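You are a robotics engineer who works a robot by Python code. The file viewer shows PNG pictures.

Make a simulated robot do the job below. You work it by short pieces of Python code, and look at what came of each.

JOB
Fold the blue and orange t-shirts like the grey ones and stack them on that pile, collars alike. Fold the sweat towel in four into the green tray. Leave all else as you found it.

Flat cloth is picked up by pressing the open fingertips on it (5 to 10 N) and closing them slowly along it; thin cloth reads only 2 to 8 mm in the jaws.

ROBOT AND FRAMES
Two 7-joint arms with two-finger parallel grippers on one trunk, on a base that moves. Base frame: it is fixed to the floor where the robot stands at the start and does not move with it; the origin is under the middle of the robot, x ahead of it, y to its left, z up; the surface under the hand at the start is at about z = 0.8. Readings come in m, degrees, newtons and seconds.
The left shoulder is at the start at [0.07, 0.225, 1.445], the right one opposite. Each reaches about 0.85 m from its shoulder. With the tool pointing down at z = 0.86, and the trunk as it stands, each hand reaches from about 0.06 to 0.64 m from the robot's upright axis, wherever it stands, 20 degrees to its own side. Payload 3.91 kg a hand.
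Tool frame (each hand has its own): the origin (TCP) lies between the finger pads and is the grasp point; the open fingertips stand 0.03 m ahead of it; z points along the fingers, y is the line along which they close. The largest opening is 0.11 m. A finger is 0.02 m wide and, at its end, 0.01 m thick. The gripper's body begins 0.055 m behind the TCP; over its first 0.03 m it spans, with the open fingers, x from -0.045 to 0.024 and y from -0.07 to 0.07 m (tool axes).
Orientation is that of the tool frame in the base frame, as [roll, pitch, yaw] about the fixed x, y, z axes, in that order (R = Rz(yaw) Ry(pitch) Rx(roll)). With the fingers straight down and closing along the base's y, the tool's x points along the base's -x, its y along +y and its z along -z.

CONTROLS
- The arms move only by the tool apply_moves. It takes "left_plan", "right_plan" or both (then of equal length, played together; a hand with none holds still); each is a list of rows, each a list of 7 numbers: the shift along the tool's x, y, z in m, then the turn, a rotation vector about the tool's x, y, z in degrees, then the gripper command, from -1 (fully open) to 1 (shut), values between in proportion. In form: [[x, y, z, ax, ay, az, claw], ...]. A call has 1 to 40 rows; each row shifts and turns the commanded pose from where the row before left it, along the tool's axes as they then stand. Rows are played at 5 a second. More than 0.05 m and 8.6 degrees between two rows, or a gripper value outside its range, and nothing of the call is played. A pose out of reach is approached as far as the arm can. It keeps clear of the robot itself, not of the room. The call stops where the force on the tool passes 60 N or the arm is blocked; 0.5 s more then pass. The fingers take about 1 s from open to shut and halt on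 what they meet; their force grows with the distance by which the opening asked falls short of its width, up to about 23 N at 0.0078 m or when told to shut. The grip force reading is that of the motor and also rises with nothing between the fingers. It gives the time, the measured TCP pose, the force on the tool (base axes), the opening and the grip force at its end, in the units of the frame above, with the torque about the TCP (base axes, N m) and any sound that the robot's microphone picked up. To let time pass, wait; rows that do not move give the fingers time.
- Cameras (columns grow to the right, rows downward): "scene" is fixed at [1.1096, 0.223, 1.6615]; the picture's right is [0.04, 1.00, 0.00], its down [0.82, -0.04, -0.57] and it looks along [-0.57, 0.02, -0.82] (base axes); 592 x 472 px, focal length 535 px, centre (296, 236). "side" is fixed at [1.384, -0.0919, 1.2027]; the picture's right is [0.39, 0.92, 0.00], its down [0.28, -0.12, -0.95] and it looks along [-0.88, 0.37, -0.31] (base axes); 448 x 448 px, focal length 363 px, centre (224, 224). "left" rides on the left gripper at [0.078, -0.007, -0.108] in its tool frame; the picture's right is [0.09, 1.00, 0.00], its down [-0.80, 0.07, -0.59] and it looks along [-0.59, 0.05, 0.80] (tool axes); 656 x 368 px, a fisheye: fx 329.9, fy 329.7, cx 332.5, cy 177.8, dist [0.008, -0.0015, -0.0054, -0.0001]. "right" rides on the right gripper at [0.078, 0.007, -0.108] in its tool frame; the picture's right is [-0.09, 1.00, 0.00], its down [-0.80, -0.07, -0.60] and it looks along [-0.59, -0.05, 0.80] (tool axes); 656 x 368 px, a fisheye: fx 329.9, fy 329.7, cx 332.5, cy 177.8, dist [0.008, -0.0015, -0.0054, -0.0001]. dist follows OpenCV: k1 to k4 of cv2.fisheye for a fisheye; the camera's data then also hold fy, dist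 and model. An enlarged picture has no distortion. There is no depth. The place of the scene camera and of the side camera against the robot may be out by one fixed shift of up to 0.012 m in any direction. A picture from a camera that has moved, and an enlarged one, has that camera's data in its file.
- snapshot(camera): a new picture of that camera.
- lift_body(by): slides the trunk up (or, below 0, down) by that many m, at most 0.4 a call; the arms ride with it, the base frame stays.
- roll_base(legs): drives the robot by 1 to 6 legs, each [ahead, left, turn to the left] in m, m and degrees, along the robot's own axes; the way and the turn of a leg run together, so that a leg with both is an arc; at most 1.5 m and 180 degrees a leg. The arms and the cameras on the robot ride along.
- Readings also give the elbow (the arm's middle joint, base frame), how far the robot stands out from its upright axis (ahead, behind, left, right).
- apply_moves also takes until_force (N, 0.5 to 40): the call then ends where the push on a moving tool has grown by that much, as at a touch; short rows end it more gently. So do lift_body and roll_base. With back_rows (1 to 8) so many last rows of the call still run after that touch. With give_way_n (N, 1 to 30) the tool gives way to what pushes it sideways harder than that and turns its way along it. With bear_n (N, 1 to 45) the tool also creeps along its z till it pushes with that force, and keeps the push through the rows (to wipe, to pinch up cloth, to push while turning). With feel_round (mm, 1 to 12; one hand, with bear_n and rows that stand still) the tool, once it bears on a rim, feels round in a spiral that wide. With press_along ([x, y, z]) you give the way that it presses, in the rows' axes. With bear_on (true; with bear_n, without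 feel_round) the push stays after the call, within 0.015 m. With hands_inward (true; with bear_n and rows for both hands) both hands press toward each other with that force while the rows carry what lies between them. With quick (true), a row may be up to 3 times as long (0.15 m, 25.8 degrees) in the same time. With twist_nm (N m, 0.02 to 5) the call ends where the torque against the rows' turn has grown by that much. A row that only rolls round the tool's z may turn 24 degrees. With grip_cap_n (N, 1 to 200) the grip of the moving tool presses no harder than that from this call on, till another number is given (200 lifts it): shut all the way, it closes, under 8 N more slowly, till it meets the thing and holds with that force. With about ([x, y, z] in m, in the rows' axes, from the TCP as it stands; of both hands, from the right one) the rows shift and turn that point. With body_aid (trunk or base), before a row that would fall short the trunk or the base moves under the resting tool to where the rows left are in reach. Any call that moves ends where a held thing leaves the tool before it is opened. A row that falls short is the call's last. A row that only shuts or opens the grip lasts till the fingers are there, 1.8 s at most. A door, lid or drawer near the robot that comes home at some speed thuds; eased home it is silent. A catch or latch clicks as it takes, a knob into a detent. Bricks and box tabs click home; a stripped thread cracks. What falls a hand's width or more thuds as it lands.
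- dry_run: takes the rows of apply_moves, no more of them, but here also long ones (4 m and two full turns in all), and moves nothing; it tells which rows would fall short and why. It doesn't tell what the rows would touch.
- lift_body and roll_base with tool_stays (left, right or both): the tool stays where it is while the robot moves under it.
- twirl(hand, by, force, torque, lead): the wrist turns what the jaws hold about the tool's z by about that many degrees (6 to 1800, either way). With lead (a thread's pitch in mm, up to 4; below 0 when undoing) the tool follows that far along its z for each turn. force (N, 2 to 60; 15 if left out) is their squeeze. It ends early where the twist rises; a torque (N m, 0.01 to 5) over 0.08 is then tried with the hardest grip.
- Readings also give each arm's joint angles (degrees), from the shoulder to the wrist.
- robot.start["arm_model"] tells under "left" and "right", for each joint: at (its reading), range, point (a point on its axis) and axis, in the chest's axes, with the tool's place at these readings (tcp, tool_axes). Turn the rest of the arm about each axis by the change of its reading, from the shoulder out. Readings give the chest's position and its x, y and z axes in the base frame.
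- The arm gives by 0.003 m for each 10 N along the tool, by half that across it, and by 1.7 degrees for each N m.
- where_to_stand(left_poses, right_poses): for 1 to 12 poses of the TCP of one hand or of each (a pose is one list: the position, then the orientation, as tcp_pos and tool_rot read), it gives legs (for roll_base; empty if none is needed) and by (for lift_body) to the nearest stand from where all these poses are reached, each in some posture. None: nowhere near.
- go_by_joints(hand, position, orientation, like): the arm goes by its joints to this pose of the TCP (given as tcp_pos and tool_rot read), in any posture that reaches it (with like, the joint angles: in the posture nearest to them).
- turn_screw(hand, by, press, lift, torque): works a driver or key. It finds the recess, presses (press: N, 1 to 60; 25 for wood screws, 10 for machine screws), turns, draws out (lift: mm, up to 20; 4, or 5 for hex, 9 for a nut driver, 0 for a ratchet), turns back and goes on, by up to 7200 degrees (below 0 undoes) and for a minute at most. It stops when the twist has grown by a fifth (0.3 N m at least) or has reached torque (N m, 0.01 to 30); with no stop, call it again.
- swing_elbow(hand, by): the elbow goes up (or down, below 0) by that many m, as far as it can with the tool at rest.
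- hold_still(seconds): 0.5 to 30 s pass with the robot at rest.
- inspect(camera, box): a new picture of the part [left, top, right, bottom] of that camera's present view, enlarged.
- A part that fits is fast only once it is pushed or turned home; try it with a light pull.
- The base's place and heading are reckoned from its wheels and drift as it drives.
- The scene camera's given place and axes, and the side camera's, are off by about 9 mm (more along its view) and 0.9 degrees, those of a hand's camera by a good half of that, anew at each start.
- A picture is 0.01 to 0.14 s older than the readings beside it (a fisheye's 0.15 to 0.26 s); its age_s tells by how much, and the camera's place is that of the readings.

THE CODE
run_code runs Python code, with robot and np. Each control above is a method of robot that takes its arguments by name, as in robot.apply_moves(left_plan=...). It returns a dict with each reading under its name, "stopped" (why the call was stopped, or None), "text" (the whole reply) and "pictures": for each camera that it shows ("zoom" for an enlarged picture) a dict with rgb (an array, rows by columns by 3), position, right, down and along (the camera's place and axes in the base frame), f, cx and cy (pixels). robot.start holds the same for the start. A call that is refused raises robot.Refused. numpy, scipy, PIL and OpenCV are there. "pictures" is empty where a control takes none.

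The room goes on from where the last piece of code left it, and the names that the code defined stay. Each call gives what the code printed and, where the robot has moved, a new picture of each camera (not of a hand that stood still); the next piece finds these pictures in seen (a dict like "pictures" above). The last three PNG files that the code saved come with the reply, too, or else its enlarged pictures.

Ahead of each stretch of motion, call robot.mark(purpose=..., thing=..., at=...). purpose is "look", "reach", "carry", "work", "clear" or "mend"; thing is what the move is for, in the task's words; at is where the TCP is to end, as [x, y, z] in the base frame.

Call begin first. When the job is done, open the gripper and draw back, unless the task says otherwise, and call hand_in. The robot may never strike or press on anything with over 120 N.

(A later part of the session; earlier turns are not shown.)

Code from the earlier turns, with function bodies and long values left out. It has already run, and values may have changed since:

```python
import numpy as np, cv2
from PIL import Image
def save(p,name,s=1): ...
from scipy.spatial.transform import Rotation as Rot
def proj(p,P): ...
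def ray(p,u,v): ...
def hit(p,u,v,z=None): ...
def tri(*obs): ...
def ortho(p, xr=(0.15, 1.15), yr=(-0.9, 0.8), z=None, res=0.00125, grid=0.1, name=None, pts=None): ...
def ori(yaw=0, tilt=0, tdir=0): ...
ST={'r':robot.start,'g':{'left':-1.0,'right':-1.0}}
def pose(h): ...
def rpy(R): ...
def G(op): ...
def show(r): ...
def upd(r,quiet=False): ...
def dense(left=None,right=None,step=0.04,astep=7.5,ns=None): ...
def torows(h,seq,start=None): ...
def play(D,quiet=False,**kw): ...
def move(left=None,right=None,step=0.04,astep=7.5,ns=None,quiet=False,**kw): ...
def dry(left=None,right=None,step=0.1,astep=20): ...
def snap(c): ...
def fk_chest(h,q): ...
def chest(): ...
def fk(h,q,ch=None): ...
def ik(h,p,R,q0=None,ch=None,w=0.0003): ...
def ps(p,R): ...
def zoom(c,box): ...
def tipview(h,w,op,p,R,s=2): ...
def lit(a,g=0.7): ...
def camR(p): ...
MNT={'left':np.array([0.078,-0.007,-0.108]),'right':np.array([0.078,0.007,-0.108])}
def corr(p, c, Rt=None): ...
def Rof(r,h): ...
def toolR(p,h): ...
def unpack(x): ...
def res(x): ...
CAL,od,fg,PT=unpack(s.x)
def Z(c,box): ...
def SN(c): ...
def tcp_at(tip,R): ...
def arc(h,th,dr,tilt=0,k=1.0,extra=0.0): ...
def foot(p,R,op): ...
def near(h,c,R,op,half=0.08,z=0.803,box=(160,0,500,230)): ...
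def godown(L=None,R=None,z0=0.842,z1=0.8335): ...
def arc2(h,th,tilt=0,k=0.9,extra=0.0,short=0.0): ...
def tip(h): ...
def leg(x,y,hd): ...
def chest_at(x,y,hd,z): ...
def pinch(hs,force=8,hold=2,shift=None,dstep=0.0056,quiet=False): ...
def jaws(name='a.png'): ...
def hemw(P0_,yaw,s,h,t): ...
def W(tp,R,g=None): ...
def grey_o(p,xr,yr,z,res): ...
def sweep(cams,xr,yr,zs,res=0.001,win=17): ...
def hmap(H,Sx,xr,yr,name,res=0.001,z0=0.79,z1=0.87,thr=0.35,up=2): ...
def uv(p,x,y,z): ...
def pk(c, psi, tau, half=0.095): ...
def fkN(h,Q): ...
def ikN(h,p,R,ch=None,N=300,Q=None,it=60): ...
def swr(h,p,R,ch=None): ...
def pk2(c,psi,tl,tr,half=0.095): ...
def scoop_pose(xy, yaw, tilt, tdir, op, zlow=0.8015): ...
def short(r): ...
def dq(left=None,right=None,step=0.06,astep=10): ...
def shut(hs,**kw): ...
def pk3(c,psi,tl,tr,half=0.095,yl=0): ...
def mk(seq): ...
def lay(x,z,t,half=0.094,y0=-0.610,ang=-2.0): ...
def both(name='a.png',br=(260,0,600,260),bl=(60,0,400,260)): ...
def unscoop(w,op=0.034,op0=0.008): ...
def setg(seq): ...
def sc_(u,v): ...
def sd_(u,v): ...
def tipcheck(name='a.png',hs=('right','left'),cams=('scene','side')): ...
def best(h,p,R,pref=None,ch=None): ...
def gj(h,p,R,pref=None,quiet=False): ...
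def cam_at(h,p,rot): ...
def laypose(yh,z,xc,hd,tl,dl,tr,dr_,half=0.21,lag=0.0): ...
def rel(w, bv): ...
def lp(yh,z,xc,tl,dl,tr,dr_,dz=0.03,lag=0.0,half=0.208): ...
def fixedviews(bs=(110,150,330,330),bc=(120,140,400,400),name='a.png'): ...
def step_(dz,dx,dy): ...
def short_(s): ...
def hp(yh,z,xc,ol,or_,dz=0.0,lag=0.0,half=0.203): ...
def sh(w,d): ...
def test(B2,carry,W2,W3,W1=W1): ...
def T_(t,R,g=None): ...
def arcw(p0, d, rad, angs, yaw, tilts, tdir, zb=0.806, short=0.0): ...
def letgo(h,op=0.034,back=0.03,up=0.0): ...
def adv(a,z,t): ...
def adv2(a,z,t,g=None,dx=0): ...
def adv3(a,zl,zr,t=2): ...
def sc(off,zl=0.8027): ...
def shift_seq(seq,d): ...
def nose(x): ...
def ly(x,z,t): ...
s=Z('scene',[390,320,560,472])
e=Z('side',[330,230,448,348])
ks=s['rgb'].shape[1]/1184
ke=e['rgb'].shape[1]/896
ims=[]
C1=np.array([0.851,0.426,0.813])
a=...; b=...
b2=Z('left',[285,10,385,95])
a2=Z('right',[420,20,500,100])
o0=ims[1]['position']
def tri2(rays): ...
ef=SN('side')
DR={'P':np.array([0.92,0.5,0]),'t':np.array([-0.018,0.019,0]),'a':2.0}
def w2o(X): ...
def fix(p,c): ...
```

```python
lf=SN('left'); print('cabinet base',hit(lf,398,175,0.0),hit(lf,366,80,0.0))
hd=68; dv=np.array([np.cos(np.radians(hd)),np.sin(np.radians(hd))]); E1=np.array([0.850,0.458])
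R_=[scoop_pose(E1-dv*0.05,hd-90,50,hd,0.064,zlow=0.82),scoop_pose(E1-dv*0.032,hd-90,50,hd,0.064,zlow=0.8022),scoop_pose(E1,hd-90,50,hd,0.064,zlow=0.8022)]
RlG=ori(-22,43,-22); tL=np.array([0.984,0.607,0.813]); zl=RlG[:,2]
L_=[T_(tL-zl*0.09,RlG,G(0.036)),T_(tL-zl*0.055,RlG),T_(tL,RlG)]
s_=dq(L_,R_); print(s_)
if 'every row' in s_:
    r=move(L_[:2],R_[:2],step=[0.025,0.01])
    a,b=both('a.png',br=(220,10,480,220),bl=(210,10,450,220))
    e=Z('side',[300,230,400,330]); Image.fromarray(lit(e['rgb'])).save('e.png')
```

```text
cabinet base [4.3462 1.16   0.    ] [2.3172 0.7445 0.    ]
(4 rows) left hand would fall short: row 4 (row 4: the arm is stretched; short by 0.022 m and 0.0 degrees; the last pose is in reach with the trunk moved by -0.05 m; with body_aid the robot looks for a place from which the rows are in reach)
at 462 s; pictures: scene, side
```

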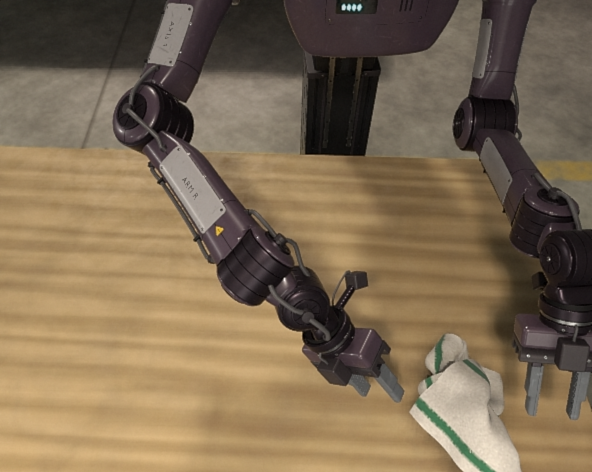

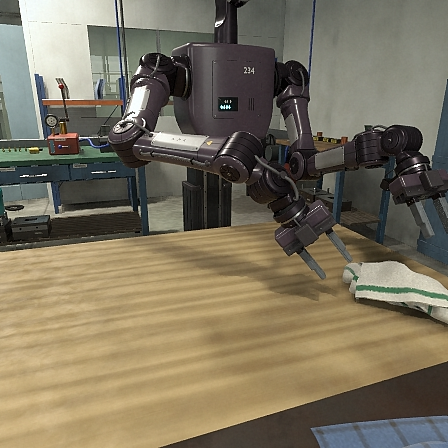

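```python
r=upd(robot.lift_body(by=-0.055),True); print(r['stopped'],tip('left'),tip('right'))
s_=dq(L_,R_); print(s_)
if 'every row' in s_:
    r=move(L_[:2],R_[:2],step=[0.025,0.01])
    a,b=both('a.png',br=(220,10,480,220),bl=(210,10,450,220))
    e=Z('side',[300,230,400,330]); Image.fromarray(lit(e['rgb'])).save('e.png')
```

```text
None [0.8792 0.5994 0.8952] [0.8328 0.3888 0.8362]
(4 rows) every row is in reach
t 466.3 stopped: None
  left [0.9307, 0.6288, 0.8752] [-179.4, 42.9, 158.0] F [1.4, 0.2, 1.6] op 0.0351 gf 0.1 q [44.5, -8.8, 25.7, 52.0, -13.1, -59.5, -33.9] el [0.46, 0.587, 1.0191]
  right [0.8369, 0.426, 0.852] [130.3, -0.1, 157.6] F [-0.7, -2.7, 5.0] op 0.0638 gf 0.1 q [53.5, 20.4, -58.1, 59.2, -46.4, -2.1, 130.1] el [0.515, 0.088, 1.057]
  base [0.1839, 0.3772, 4.4] chest [0.1896, 0.3765, 1.219]
   left joints allow a turn about the tool's z of: [300.0, -50.0] | right joints allow a turn about the tool's z of: [100.0, -360.0]
at 466 s; pictures: scene, right, left, side, a.png, e.png
```

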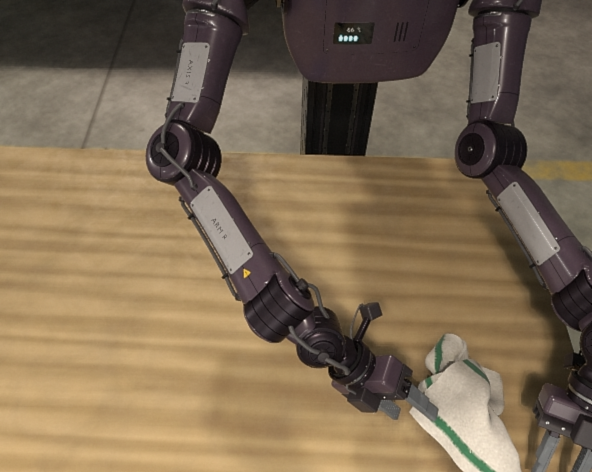

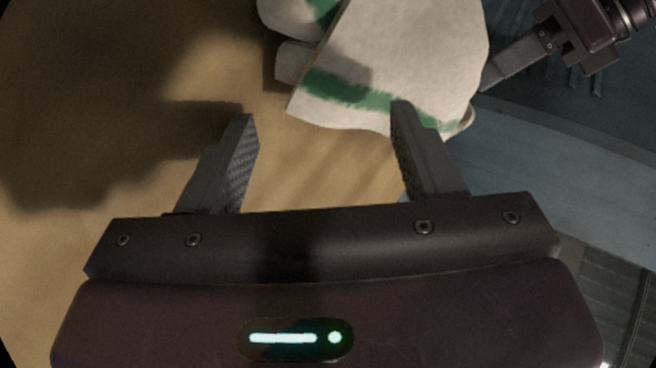

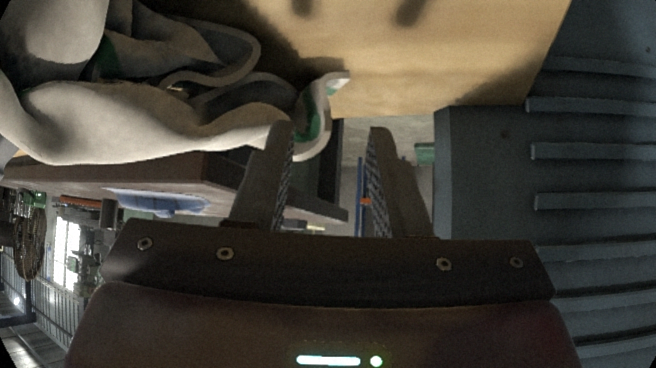

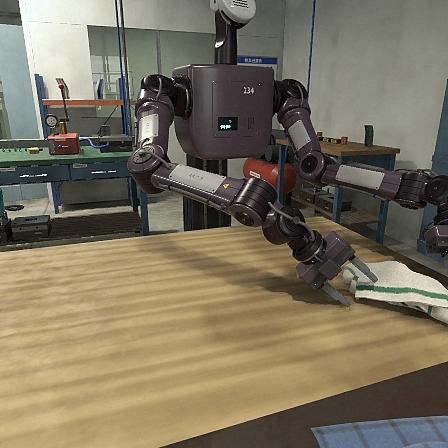

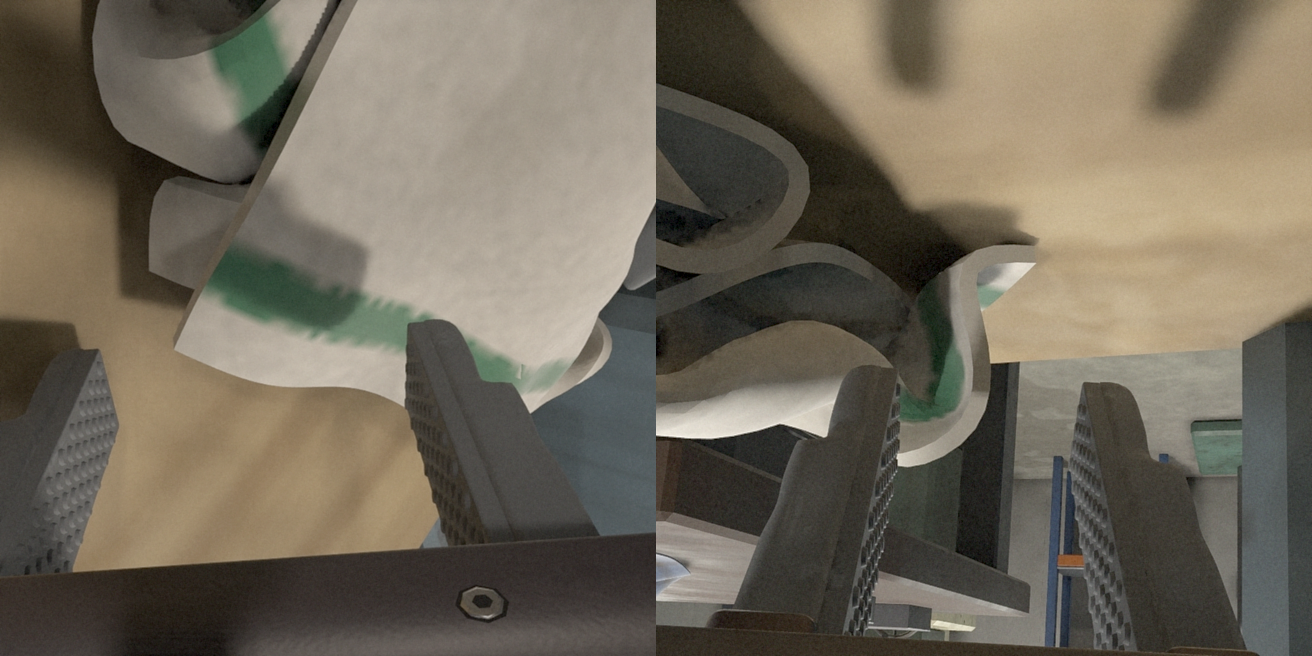

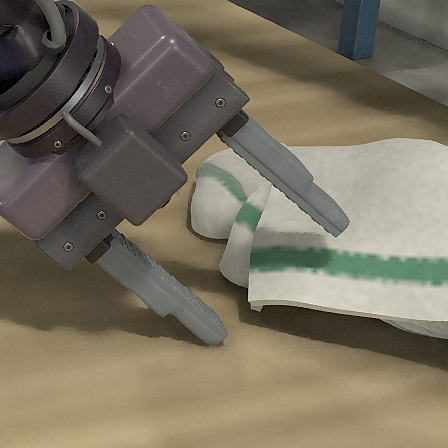

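```python
print('C2 tip',tri((b,381,262),(b2,449,229)),tri((b,381,246),(b2,445,202)))
print('bend',tri((b,318,250),(b2,375,190)))
print('apex',tri((b,255,465),(b2,225,565)))
print('C1',tri((a,175,348),(e,249,302)))
print('piece',tri((a,150,270),(e,258,309)))
def ov(w,h,P,R,op):
    im=lit(w['rgb']).copy()
    for y_ in(-op/2-0.008,-op/2,op/2,op/2+0.008):
        pts=[proj(w,P+R@np.array([x_,y_,z_])) for x_,z_ in((-.01,0),(-.01,0.03),(.01,0.03),(.01,0))]
        cv2.polylines(im,[np.array([[int(u),int(v)] for u,v in pts])],False,(255,0,0),1)
    return im
Image.fromarray(np.hstack([ov(a,'right',R_[2][0],R_[2][1],0.064),ov(b,'left',L_[2][0],L_[2][1],0.036)])).save('a.png')
```

```text
C2 tip (array([0.9709, 0.623 , 0.8073]), [8.171791396222938e-06, 8.171791396186719e-06]) (array([0.9703, 0.6228, 0.8033]), [0.00017250040019701194, 0.00017250040019686606])
bend (array([0.9574, 0.6123, 0.8106]), [0.0003917171858268966, 0.00039171718582686196])
apex (array([0.983 , 0.5873, 0.8526]), [0.0012050359952718343, 0.0012050359952714058])
C1 (array([0.8387, 0.4431, 0.814 ]), [0.00032222585603339666, 0.00032222585603345526])
piece (array([0.8297, 0.4562, 0.8019]), [0.001100766104451989, 0.0011007661044522225])
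at 466 s; pictures: a.png
```

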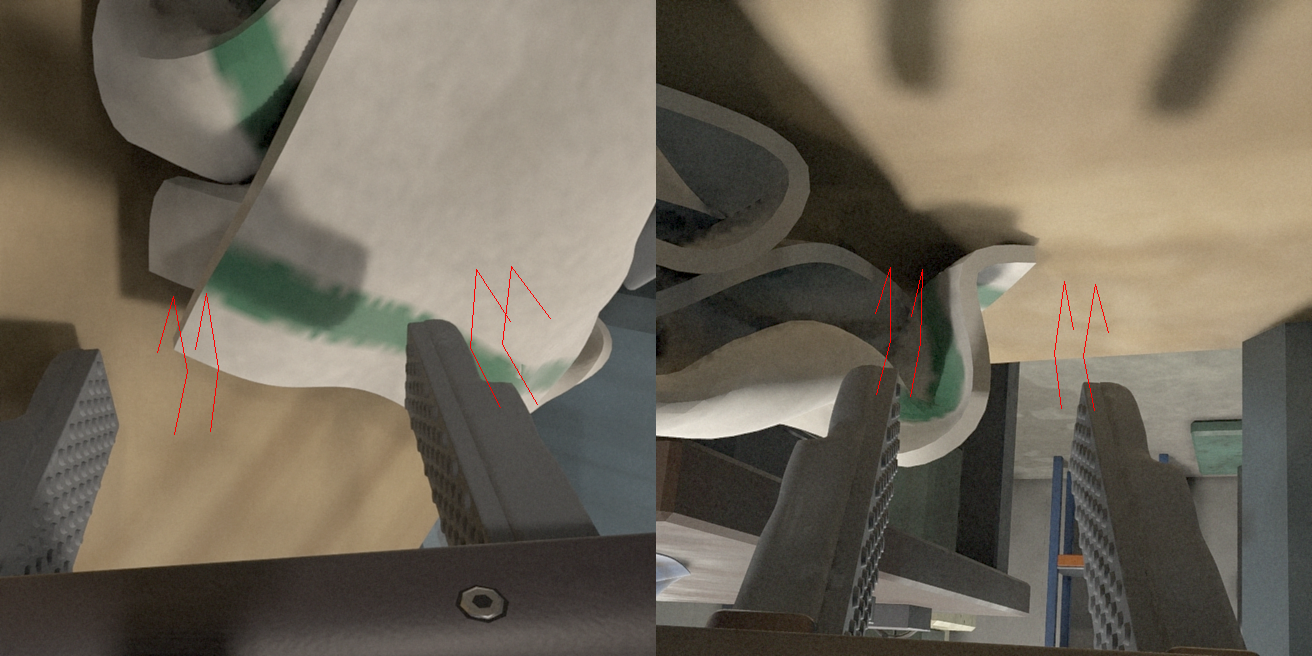

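```python
E1=np.array([0.849,0.461])
R2=[scoop_pose(E1-dv*0.02,hd-90,47,hd,0.064,zlow=0.8025),scoop_pose(E1,hd-90,47,hd,0.064,zlow=0.8025)]
tL=np.array([0.983,0.610,0.812]); L2=[T_(tL-zl*0.025,RlG),T_(tL,RlG)]
s_=dq(L2,R2); print(s_)
if 'every row' in s_:
    r=move(L2,R2,step=[0.01,0.007],quiet=True); print(r['stopped'],ST['r']['left_contact_force'],ST['r']['right_contact_force'])
    a,b=both('a.png',br=(220,10,480,220),bl=(210,10,450,220))
    e=Z('side',[320,230,420,330]); Image.fromarray(lit(e['rgb'])).save('e.png')
```

```text
(2 rows) every row is in reach
None [-0.2, 0.2, 2.7] [-2.2, -4.3, 5.1]
at 468 s; pictures: scene, right, left, side, a.png, e.png
```

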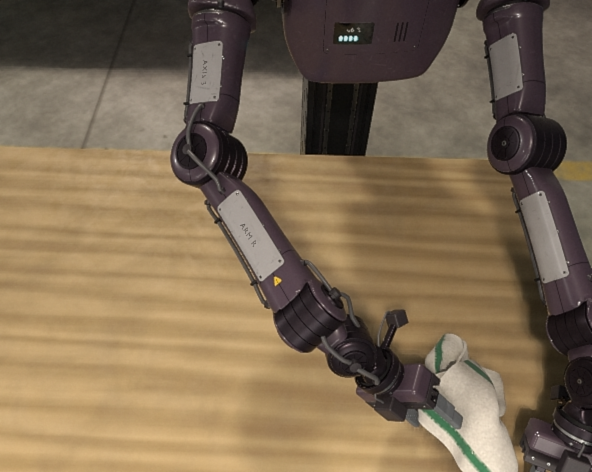

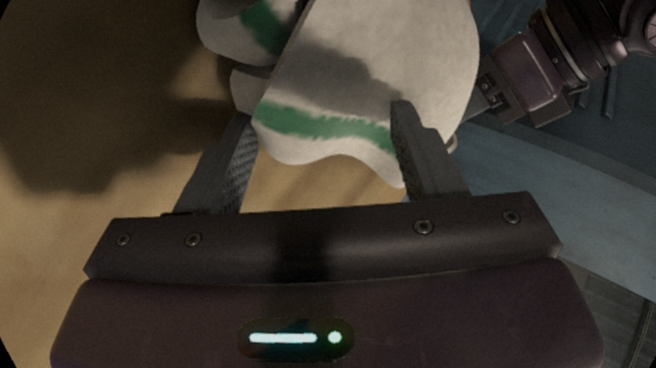

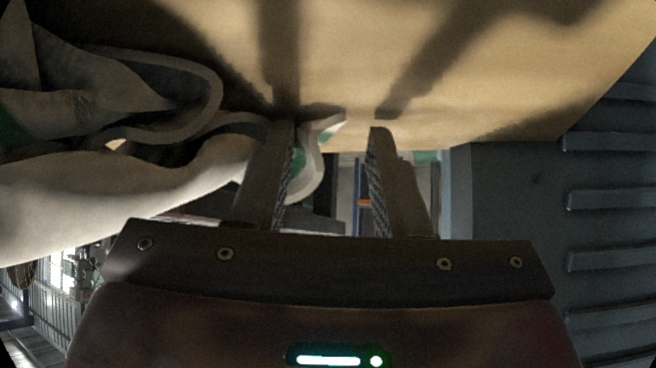

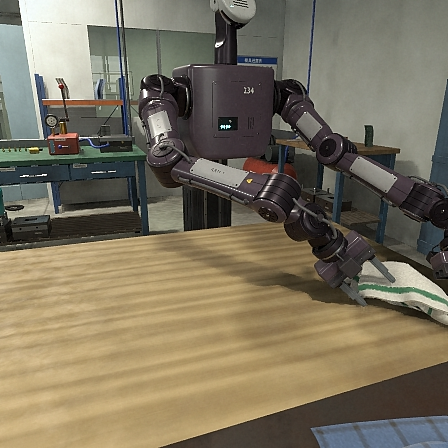

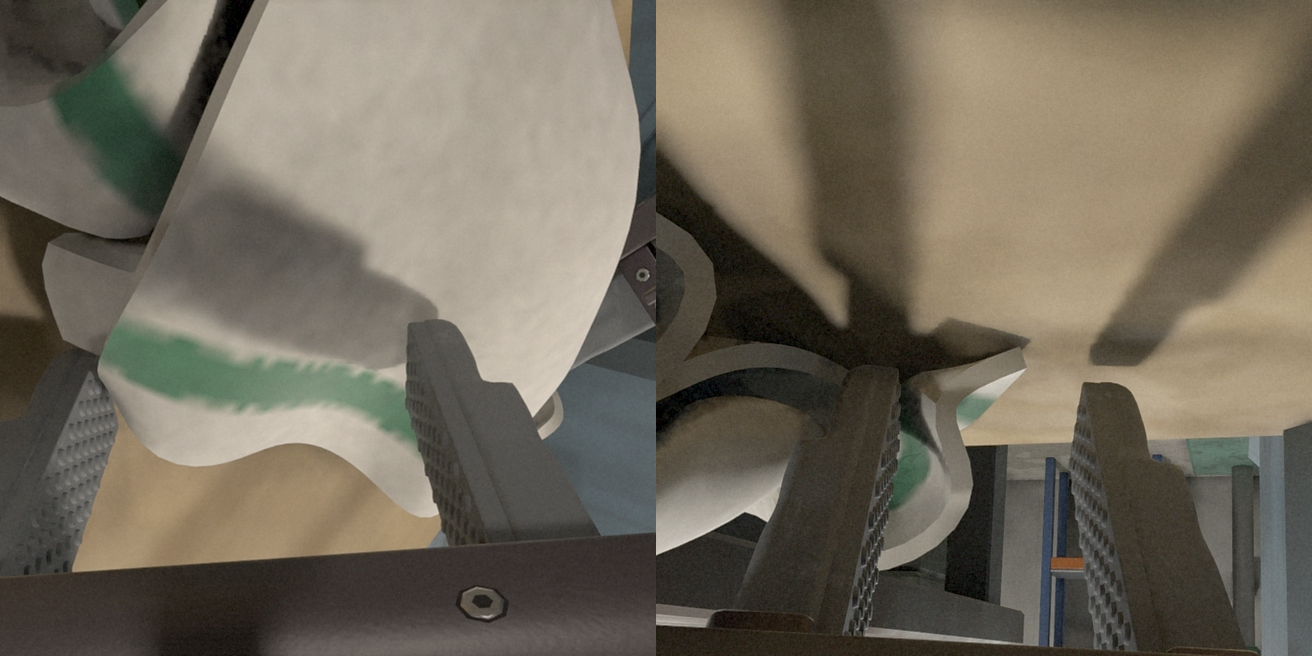

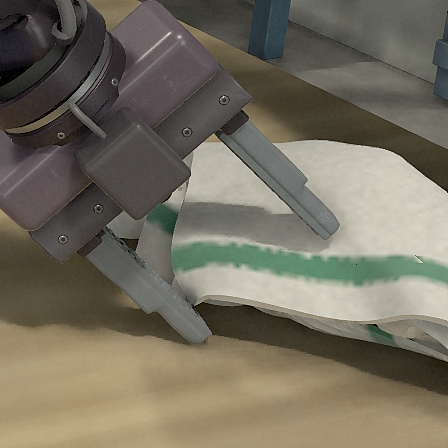

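```python
for n_,X in (('tip',(0.9709,0.623,0.8073)),('bend',(0.9574,0.6123,0.8106)),('apex',(0.983,0.5873,0.8526))):
    p_,R_l=pose('left'); print(n_,proj(b,np.array(X)),R_l.T@(np.array(X)-p_))
print(b['f']); X=hit(b,369,365,0.8073); print(X,R_l.T@(X-p_)); X=hit(b,262,385,0.8106); print(X,R_l.T@(X-p_))
```

```text
tip (array(373.7917), array(370.5887)) [0.0158 0.0065 0.0207]
bend (array(291.2492), array(365.3087)) [ 0.0197 -0.0085  0.0124]
apex (array(210.1663), array(617.407)) [-0.0332 -0.022   0.0044]
783.9
[0.968  0.6229 0.8073] [0.0177 0.0053 0.0189]
[0.9657 0.6032 0.8106] [ 0.0116 -0.0138  0.02  ]
at 468 s; pictures: none, as the robot has not moved
```

```python
r=shut(['left','right'])
robot.mark(purpose='work',thing='sweat towel, lift and spread',at=[0.72,0.45,1.40])
pl,Rl=pose('left'); pr,Rr=pose('right')
r=move([(pl+np.array([-0.02,0.005,0.06]),Rl)],[(pr+np.array([-0.015,-0.015,0.06]),Rr)],step=0.015)
a,b=both('a.png',br=(200,0,480,230),bl=(190,0,470,230))
e=Z('side',[300,200,448,340]); Image.fromarray(lit(e['rgb'])).save('e.png')
```

```text
t 474.5 stopped: None
  left [0.9666, 0.618, 0.8324] [179.7, 43.2, 157.9] F [-0.3, -0.8, 2.0] op 0.0029 gf 23.1 q [56.7, -3.2, 24.8, 22.1, -9.0, -42.3, -37.0] el [0.496, 0.619, 1.07]
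  right [0.8478, 0.4619, 0.8511] [132.7, -0.1, 158.1] F [2.1, 1.5, 0.1] op 0.0073 gf 6.5 q [57.7, 12.8, -59.9, 49.9, -47.4, -3.3, 129.3] el [0.53, 0.129, 1.069]
  base [0.1839, 0.3772, 4.4] chest [0.1906, 0.3772, 1.219]
   left joints allow a turn about the tool's z of: [160.0, -260.0] | right joints allow a turn about the tool's z of: [100.0, -360.0]
t 476.0 stopped: None
  left [0.9436, 0.6229, 0.8932] [179.7, 43.1, 158.0] F [0.1, 0.3, 2.3] op 0.0029 gf 23.2 q [46.8, -8.4, 23.4, 50.6, -11.8, -59.4, -32.3] el [0.468, 0.588, 1.028]
  right [0.8323, 0.4457, 0.9111] [132.8, -0.1, 158.0] F [0.4, 0.2, -0.8] op 0.0073 gf 6.1 q [58.6, 20.2, -57.0, 65.1, -53.4, -7.6, 137.9] el [0.528, 0.09, 1.078]
  base [0.1839, 0.3772, 4.4] chest [0.1903, 0.377, 1.2185]
   left joints allow a turn about the tool's z of: [300.0, -70.0] | right joints allow a turn about the tool's z of: [80.0, -360.0]
at 476 s; pictures: scene, right, left, side, a.png, e.png
```

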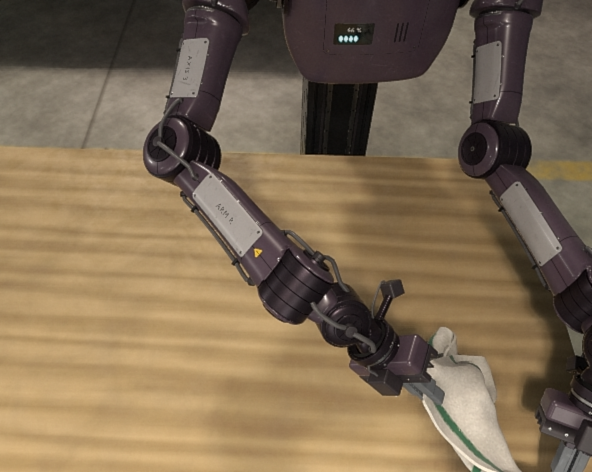

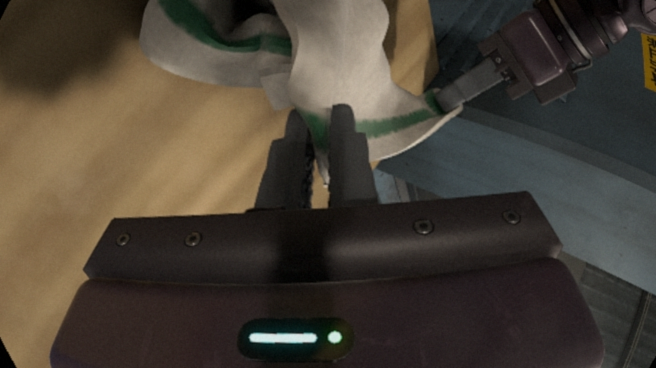

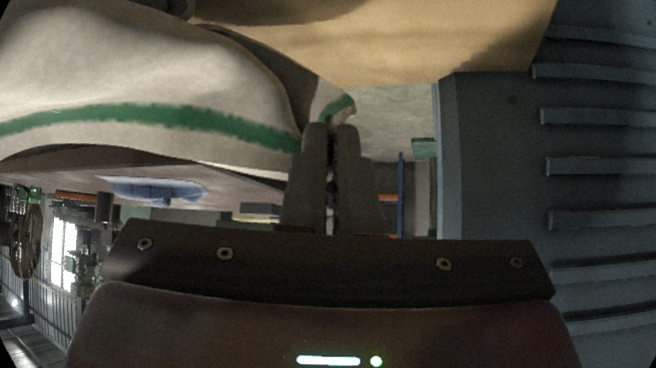

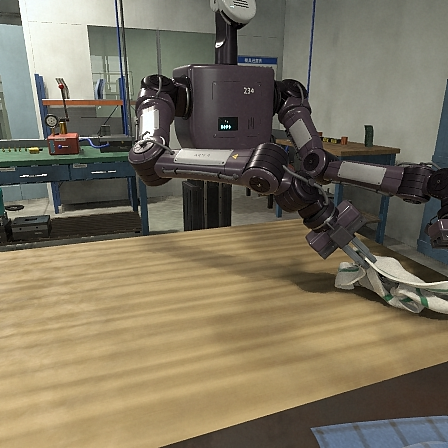

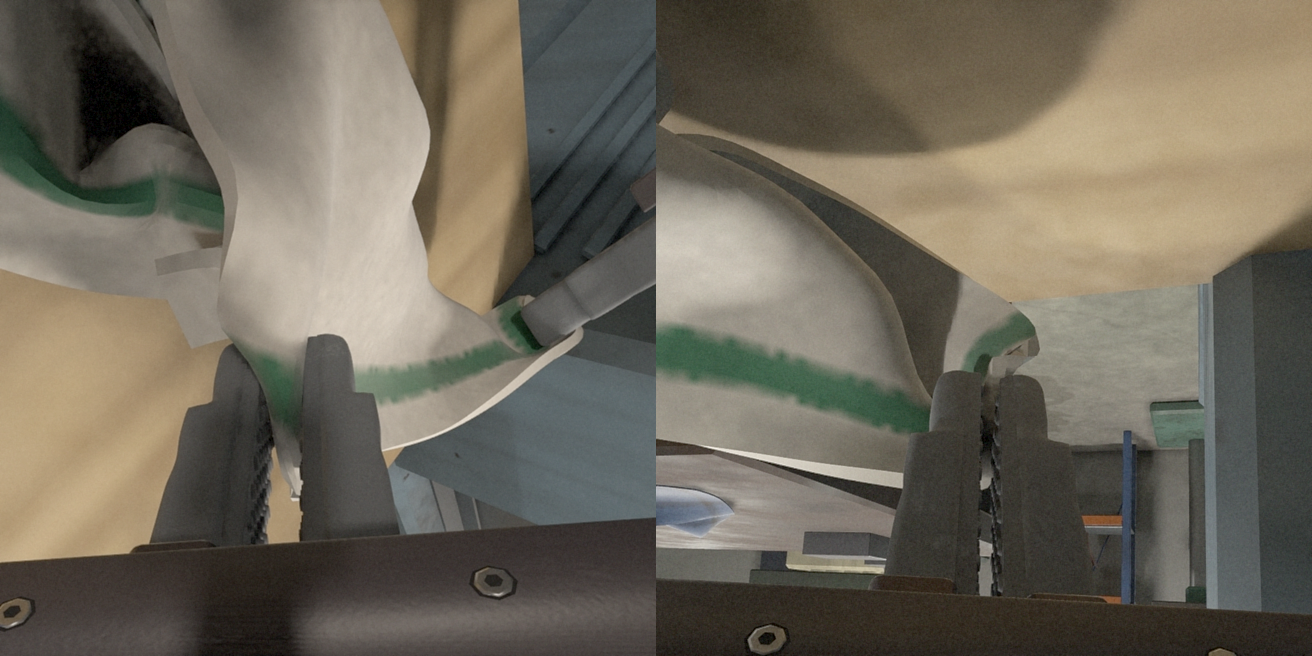

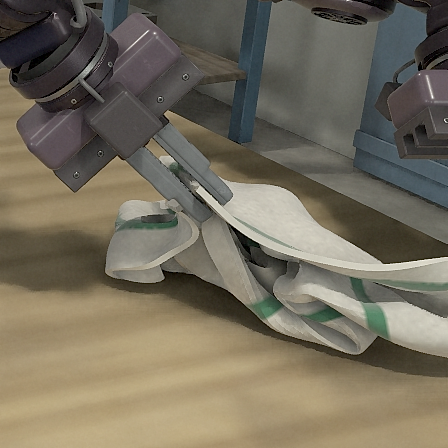

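```python
r=upd(robot.lift_body(by=0.22),True); print(r['stopped'],tip('left'),tip('right'),ST['r']['left_opening'],ST['r']['right_opening'])
def tw(c,psi,half,ol,or_):
    u=np.array([-np.sin(np.radians(psi)),np.cos(np.radians(psi)),0]); c=np.array(c,float)
    return T_(c+u*half,ori(*ol))[:2],T_(c-u*half,ori(*or_))[:2]
Q=[tw((0.86,0.50,1.18),-28,0.10,(-45,42,-15),(15,30,40)),tw((0.81,0.45,1.28),-12,0.105,(-70,42,-8),(55,35,15)),tw((0.76,0.40,1.40),0,0.11,(-90,50,-3),(90,50,3))]
print(dq([q[0] for q in Q],[q[1] for q in Q]))
e=Z('side',[250,100,448,340]); Image.fromarray(lit(e['rgb'])).resize((896,896)).save('e.png')
```

```text
None [0.9639 0.6157 1.09  ] [0.841  0.4667 1.1095] 0.0029 0.0076
(15 rows) every row is in reach
at 480 s; pictures: scene, right, left, side, e.png
```

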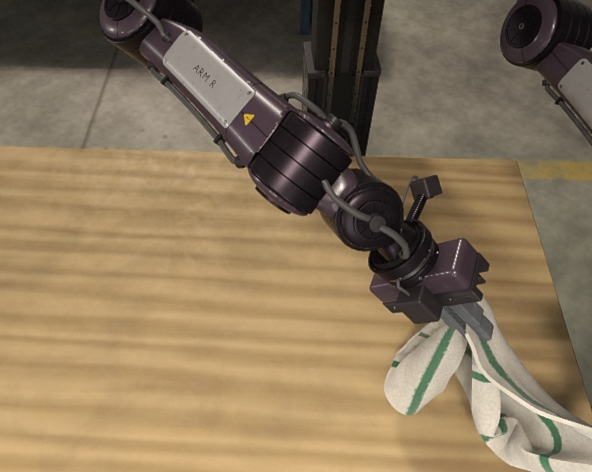

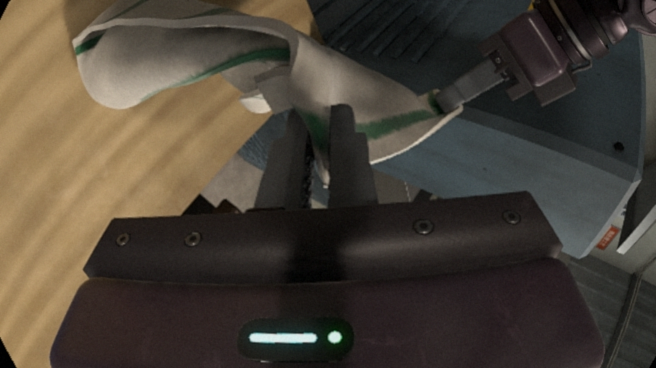

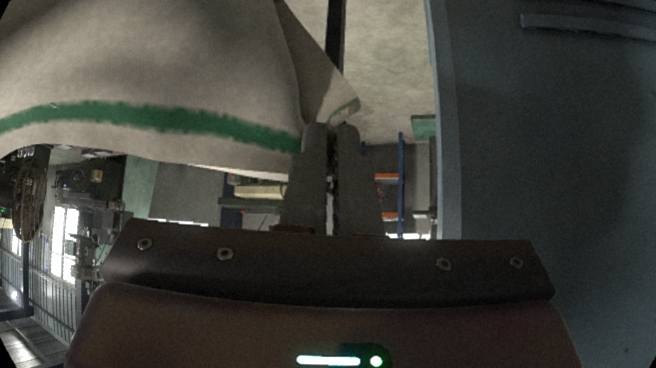

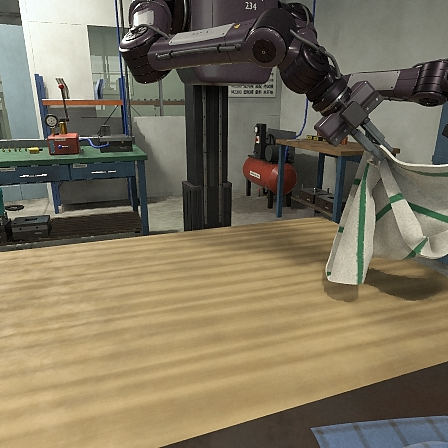

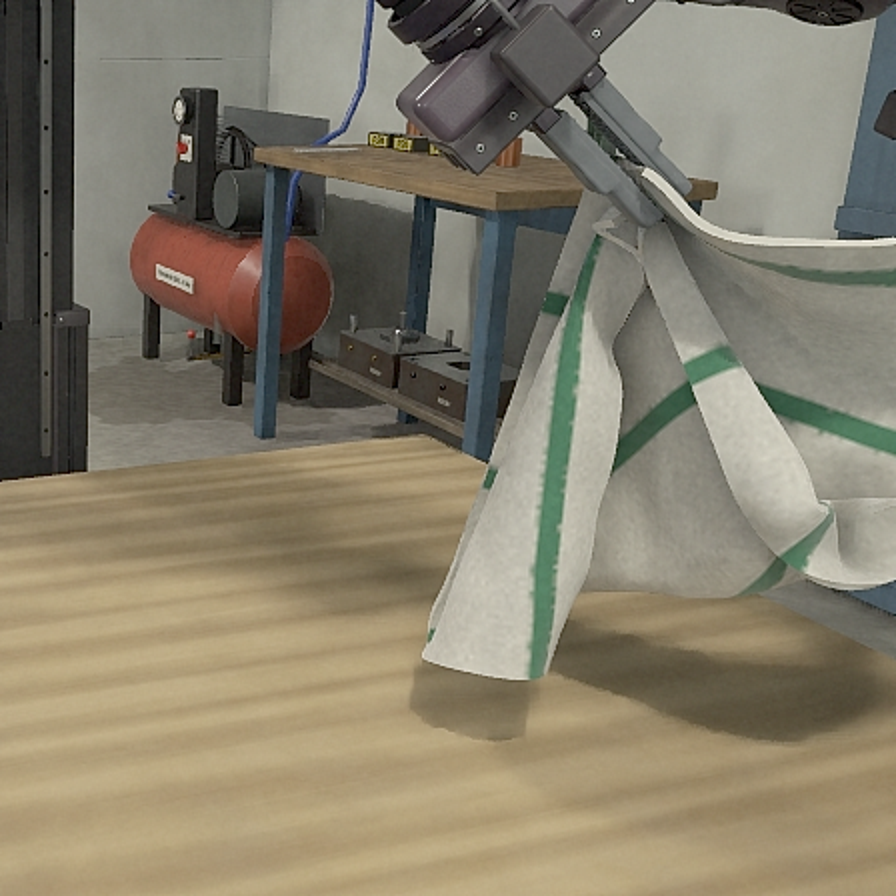

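```python
e=Z('side',[350,125,420,195]); s=Z('scene',[410,280,510,370]); a=Z('right',[220,20,400,200])
Image.fromarray(lit(np.hstack([cv2.resize(e['rgb'],(656,656)),a['rgb']]),0.65)).save('a.png')
s2=Z('scene',[370,270,592,472]); Image.fromarray(lit(s2['rgb'],0.8)).resize((1184,944)).save('o.png')
a3=Z('right',[50,0,480,200]); b3=Z('left',[0,0,400,200]); Image.fromarray(lit(np.hstack([a3['rgb'],b3['rgb']]),0.65)).save('e.png')
```

```text
at 485 s; pictures: a.png, o.png, e.png
```

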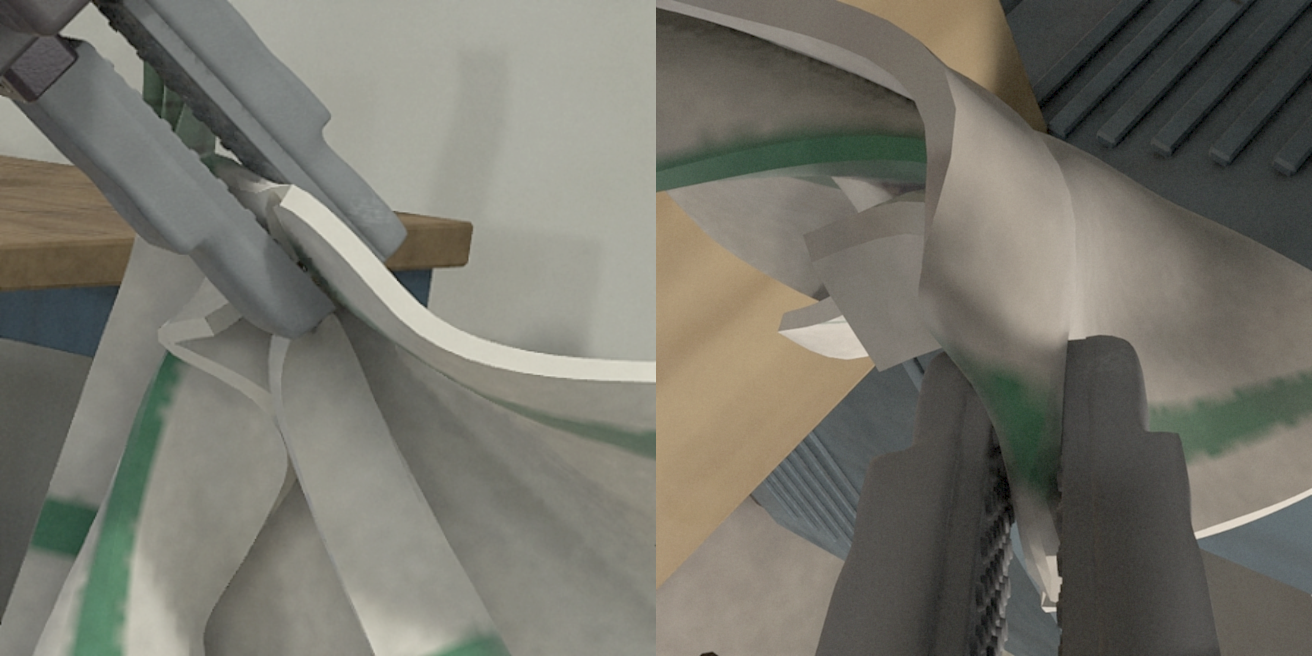

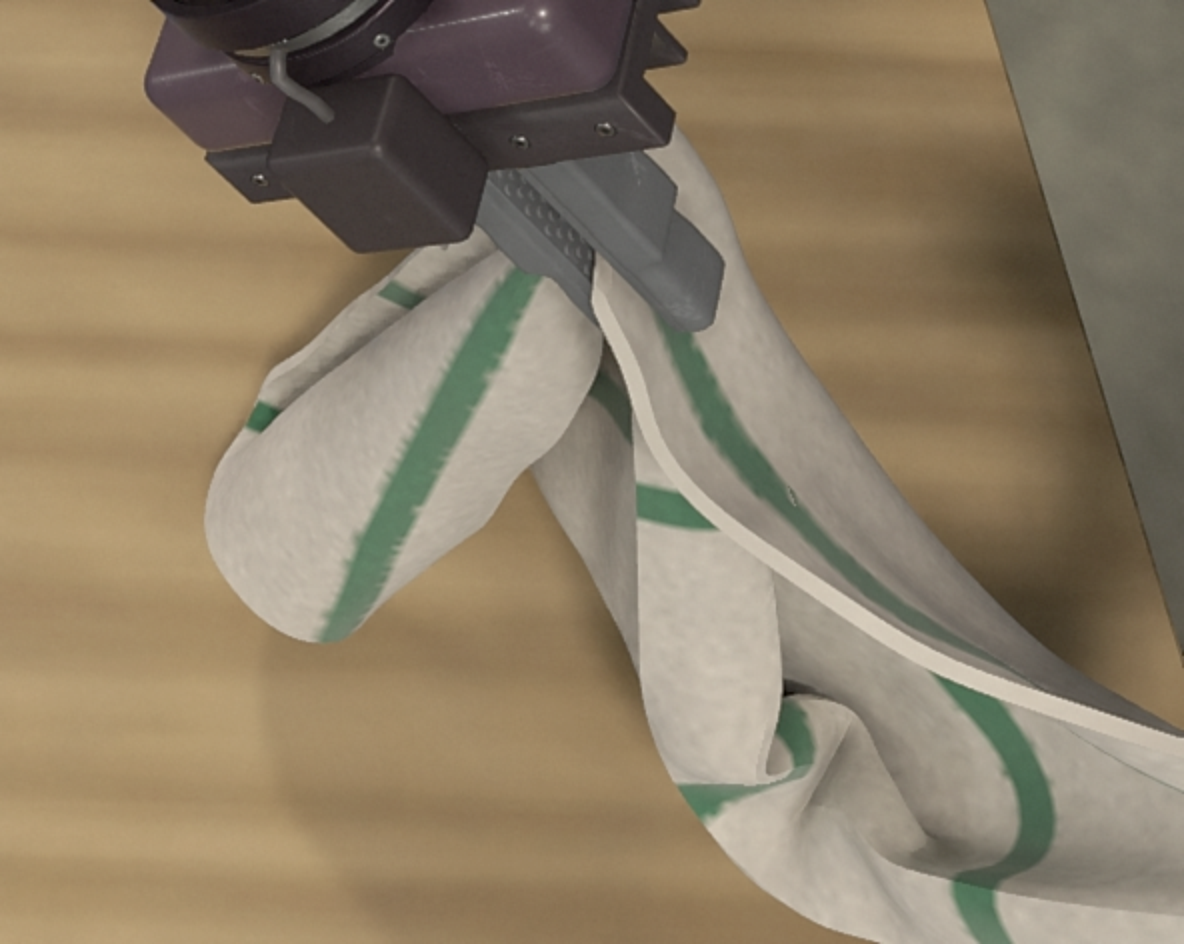

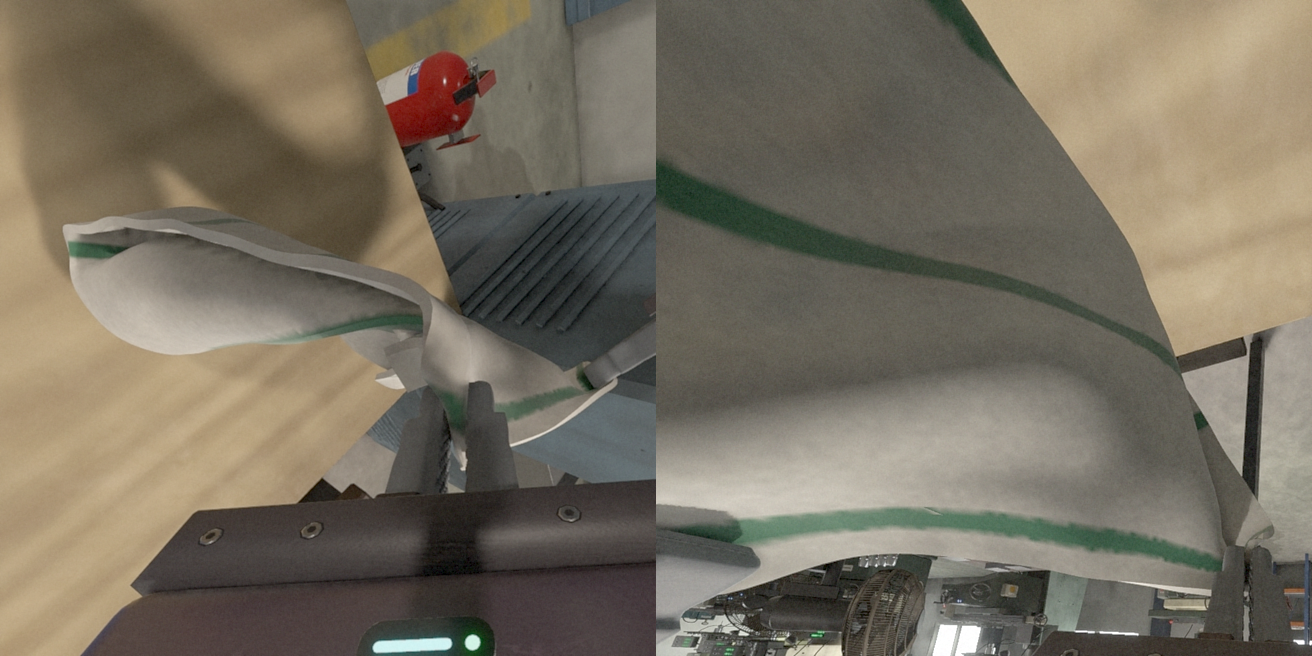

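```python
robot.mark(purpose='mend',thing='sweat towel, free the nipped corner',at=[0.74,0.375,1.16])
LM=[T_((0.87,0.57,1.22),ori(-55,45,-12))[:2],T_((0.75,0.47,1.36),ori(-90,50,-5))[:2]]
RM=[T_((0.80,0.43,1.13),ori(25,55,70))[:2],T_((0.745,0.405,1.16),ori(75,70,75))[:2]]
s_=dq(LM,RM); print(s_)
if 'every row' in s_:
    r=move(LM,RM,step=0.025,astep=7); print(tip('left'),tip('right'))
    e=Z('side',[200,40,448,300]); Image.fromarray(lit(e['rgb'],0.75)).resize((896,896)).save('e.png')
```

```text
(10 rows) every row is in reach
t 488.4 stopped: None
  left [0.7262, 0.47, 1.381] [130.1, 3.8, 88.4] F [0.8, 0.7, 0.5] op 0.0027 gf 22.9 q [32.0, -11.9, -14.1, 119.3, -33.0, -105.4, -48.9] el [0.412, 0.553, 1.202]
  right [0.7375, 0.3755, 1.1725] [-178.9, 70.2, -103.7] F [1.9, 2.7, 1.0] op 0.0063 gf 4.3 q [51.0, 50.9, -68.6, 97.5, -24.4, 16.7, 54.6] el [0.451, -0.05, 1.317]
  base [0.1839, 0.3772, 4.4] chest [0.1895, 0.3745, 1.4395]
   left joints allow a turn about the tool's z of: [0.0, -20.0] | right joints allow a turn about the tool's z of: [150.0, -260.0]
[0.7491 0.4681 1.3617] [0.7447 0.4028 1.1623]
at 489 s; pictures: scene, right, left, side, e.png
```

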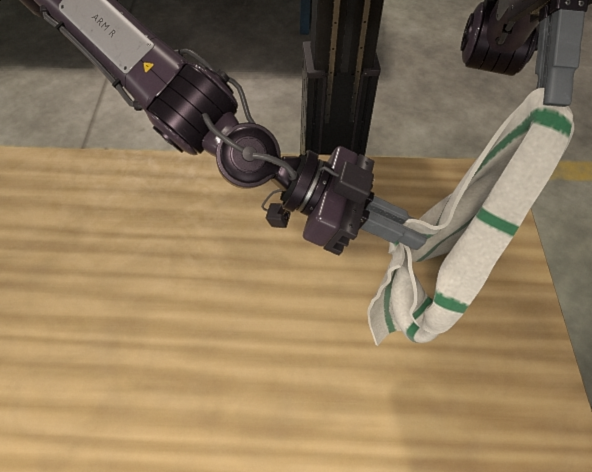

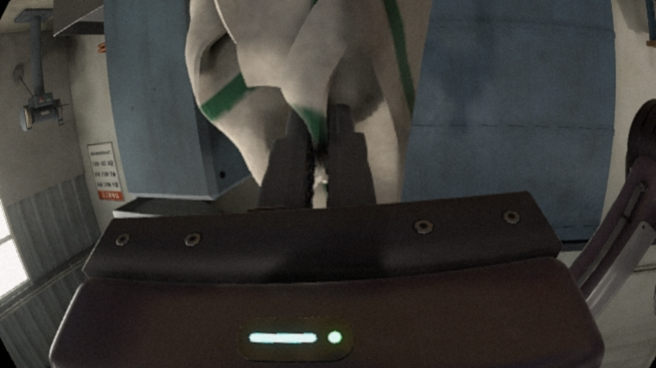

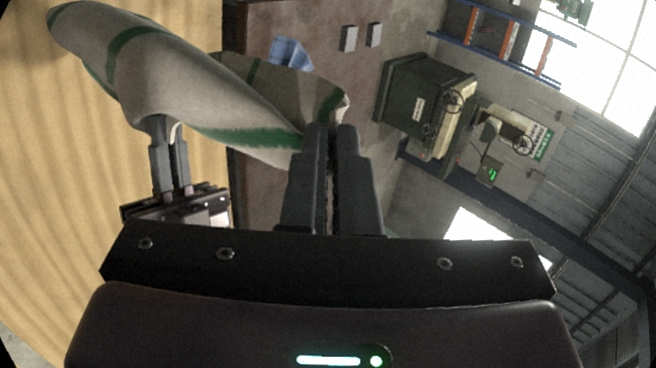

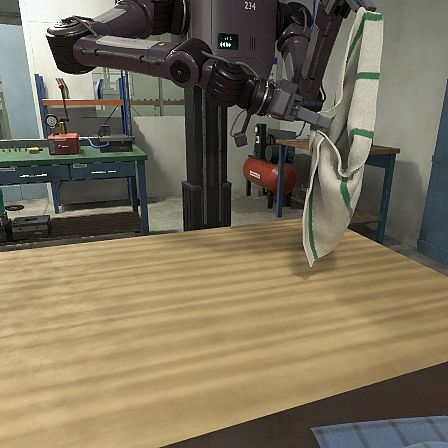

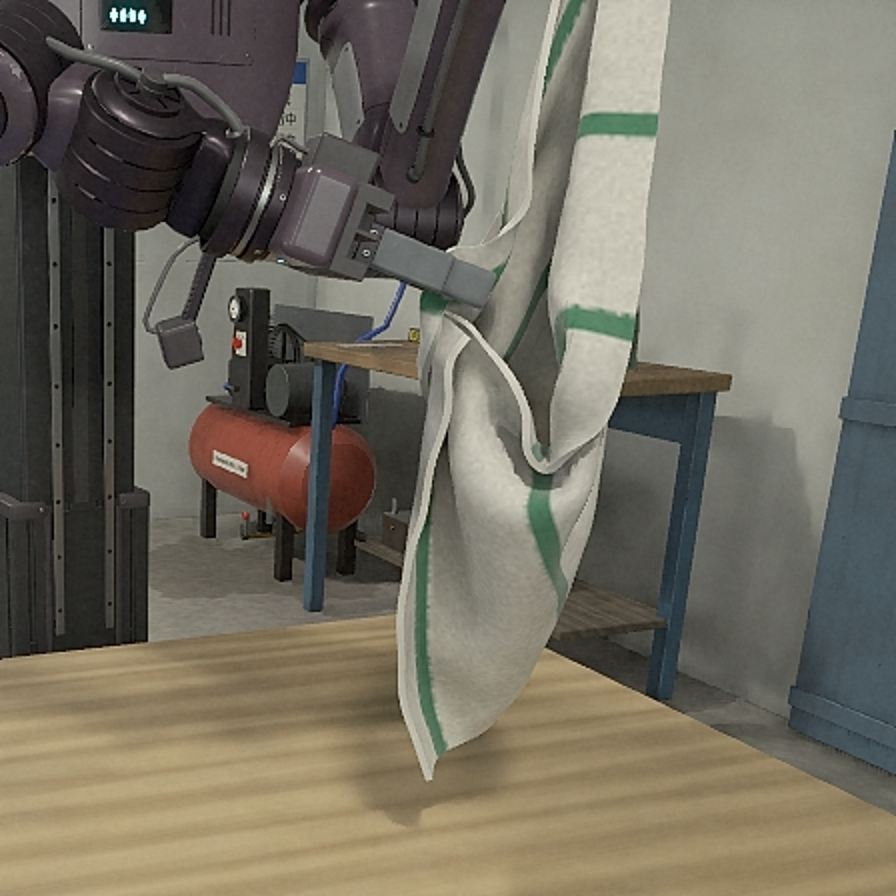

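```python
e=Z('side',[290,100,350,160]); a=Z('right',[220,0,420,200]); s=Z('scene',[370,200,460,290])
Image.fromarray(lit(np.hstack([cv2.resize(e['rgb'],(656,656)),a['rgb']]),0.6)).save('a.png')
Image.fromarray(lit(s['rgb'],0.7)).resize((1184,944)).save('o.png')
```

```text
at 491 s; pictures: a.png, o.png
```

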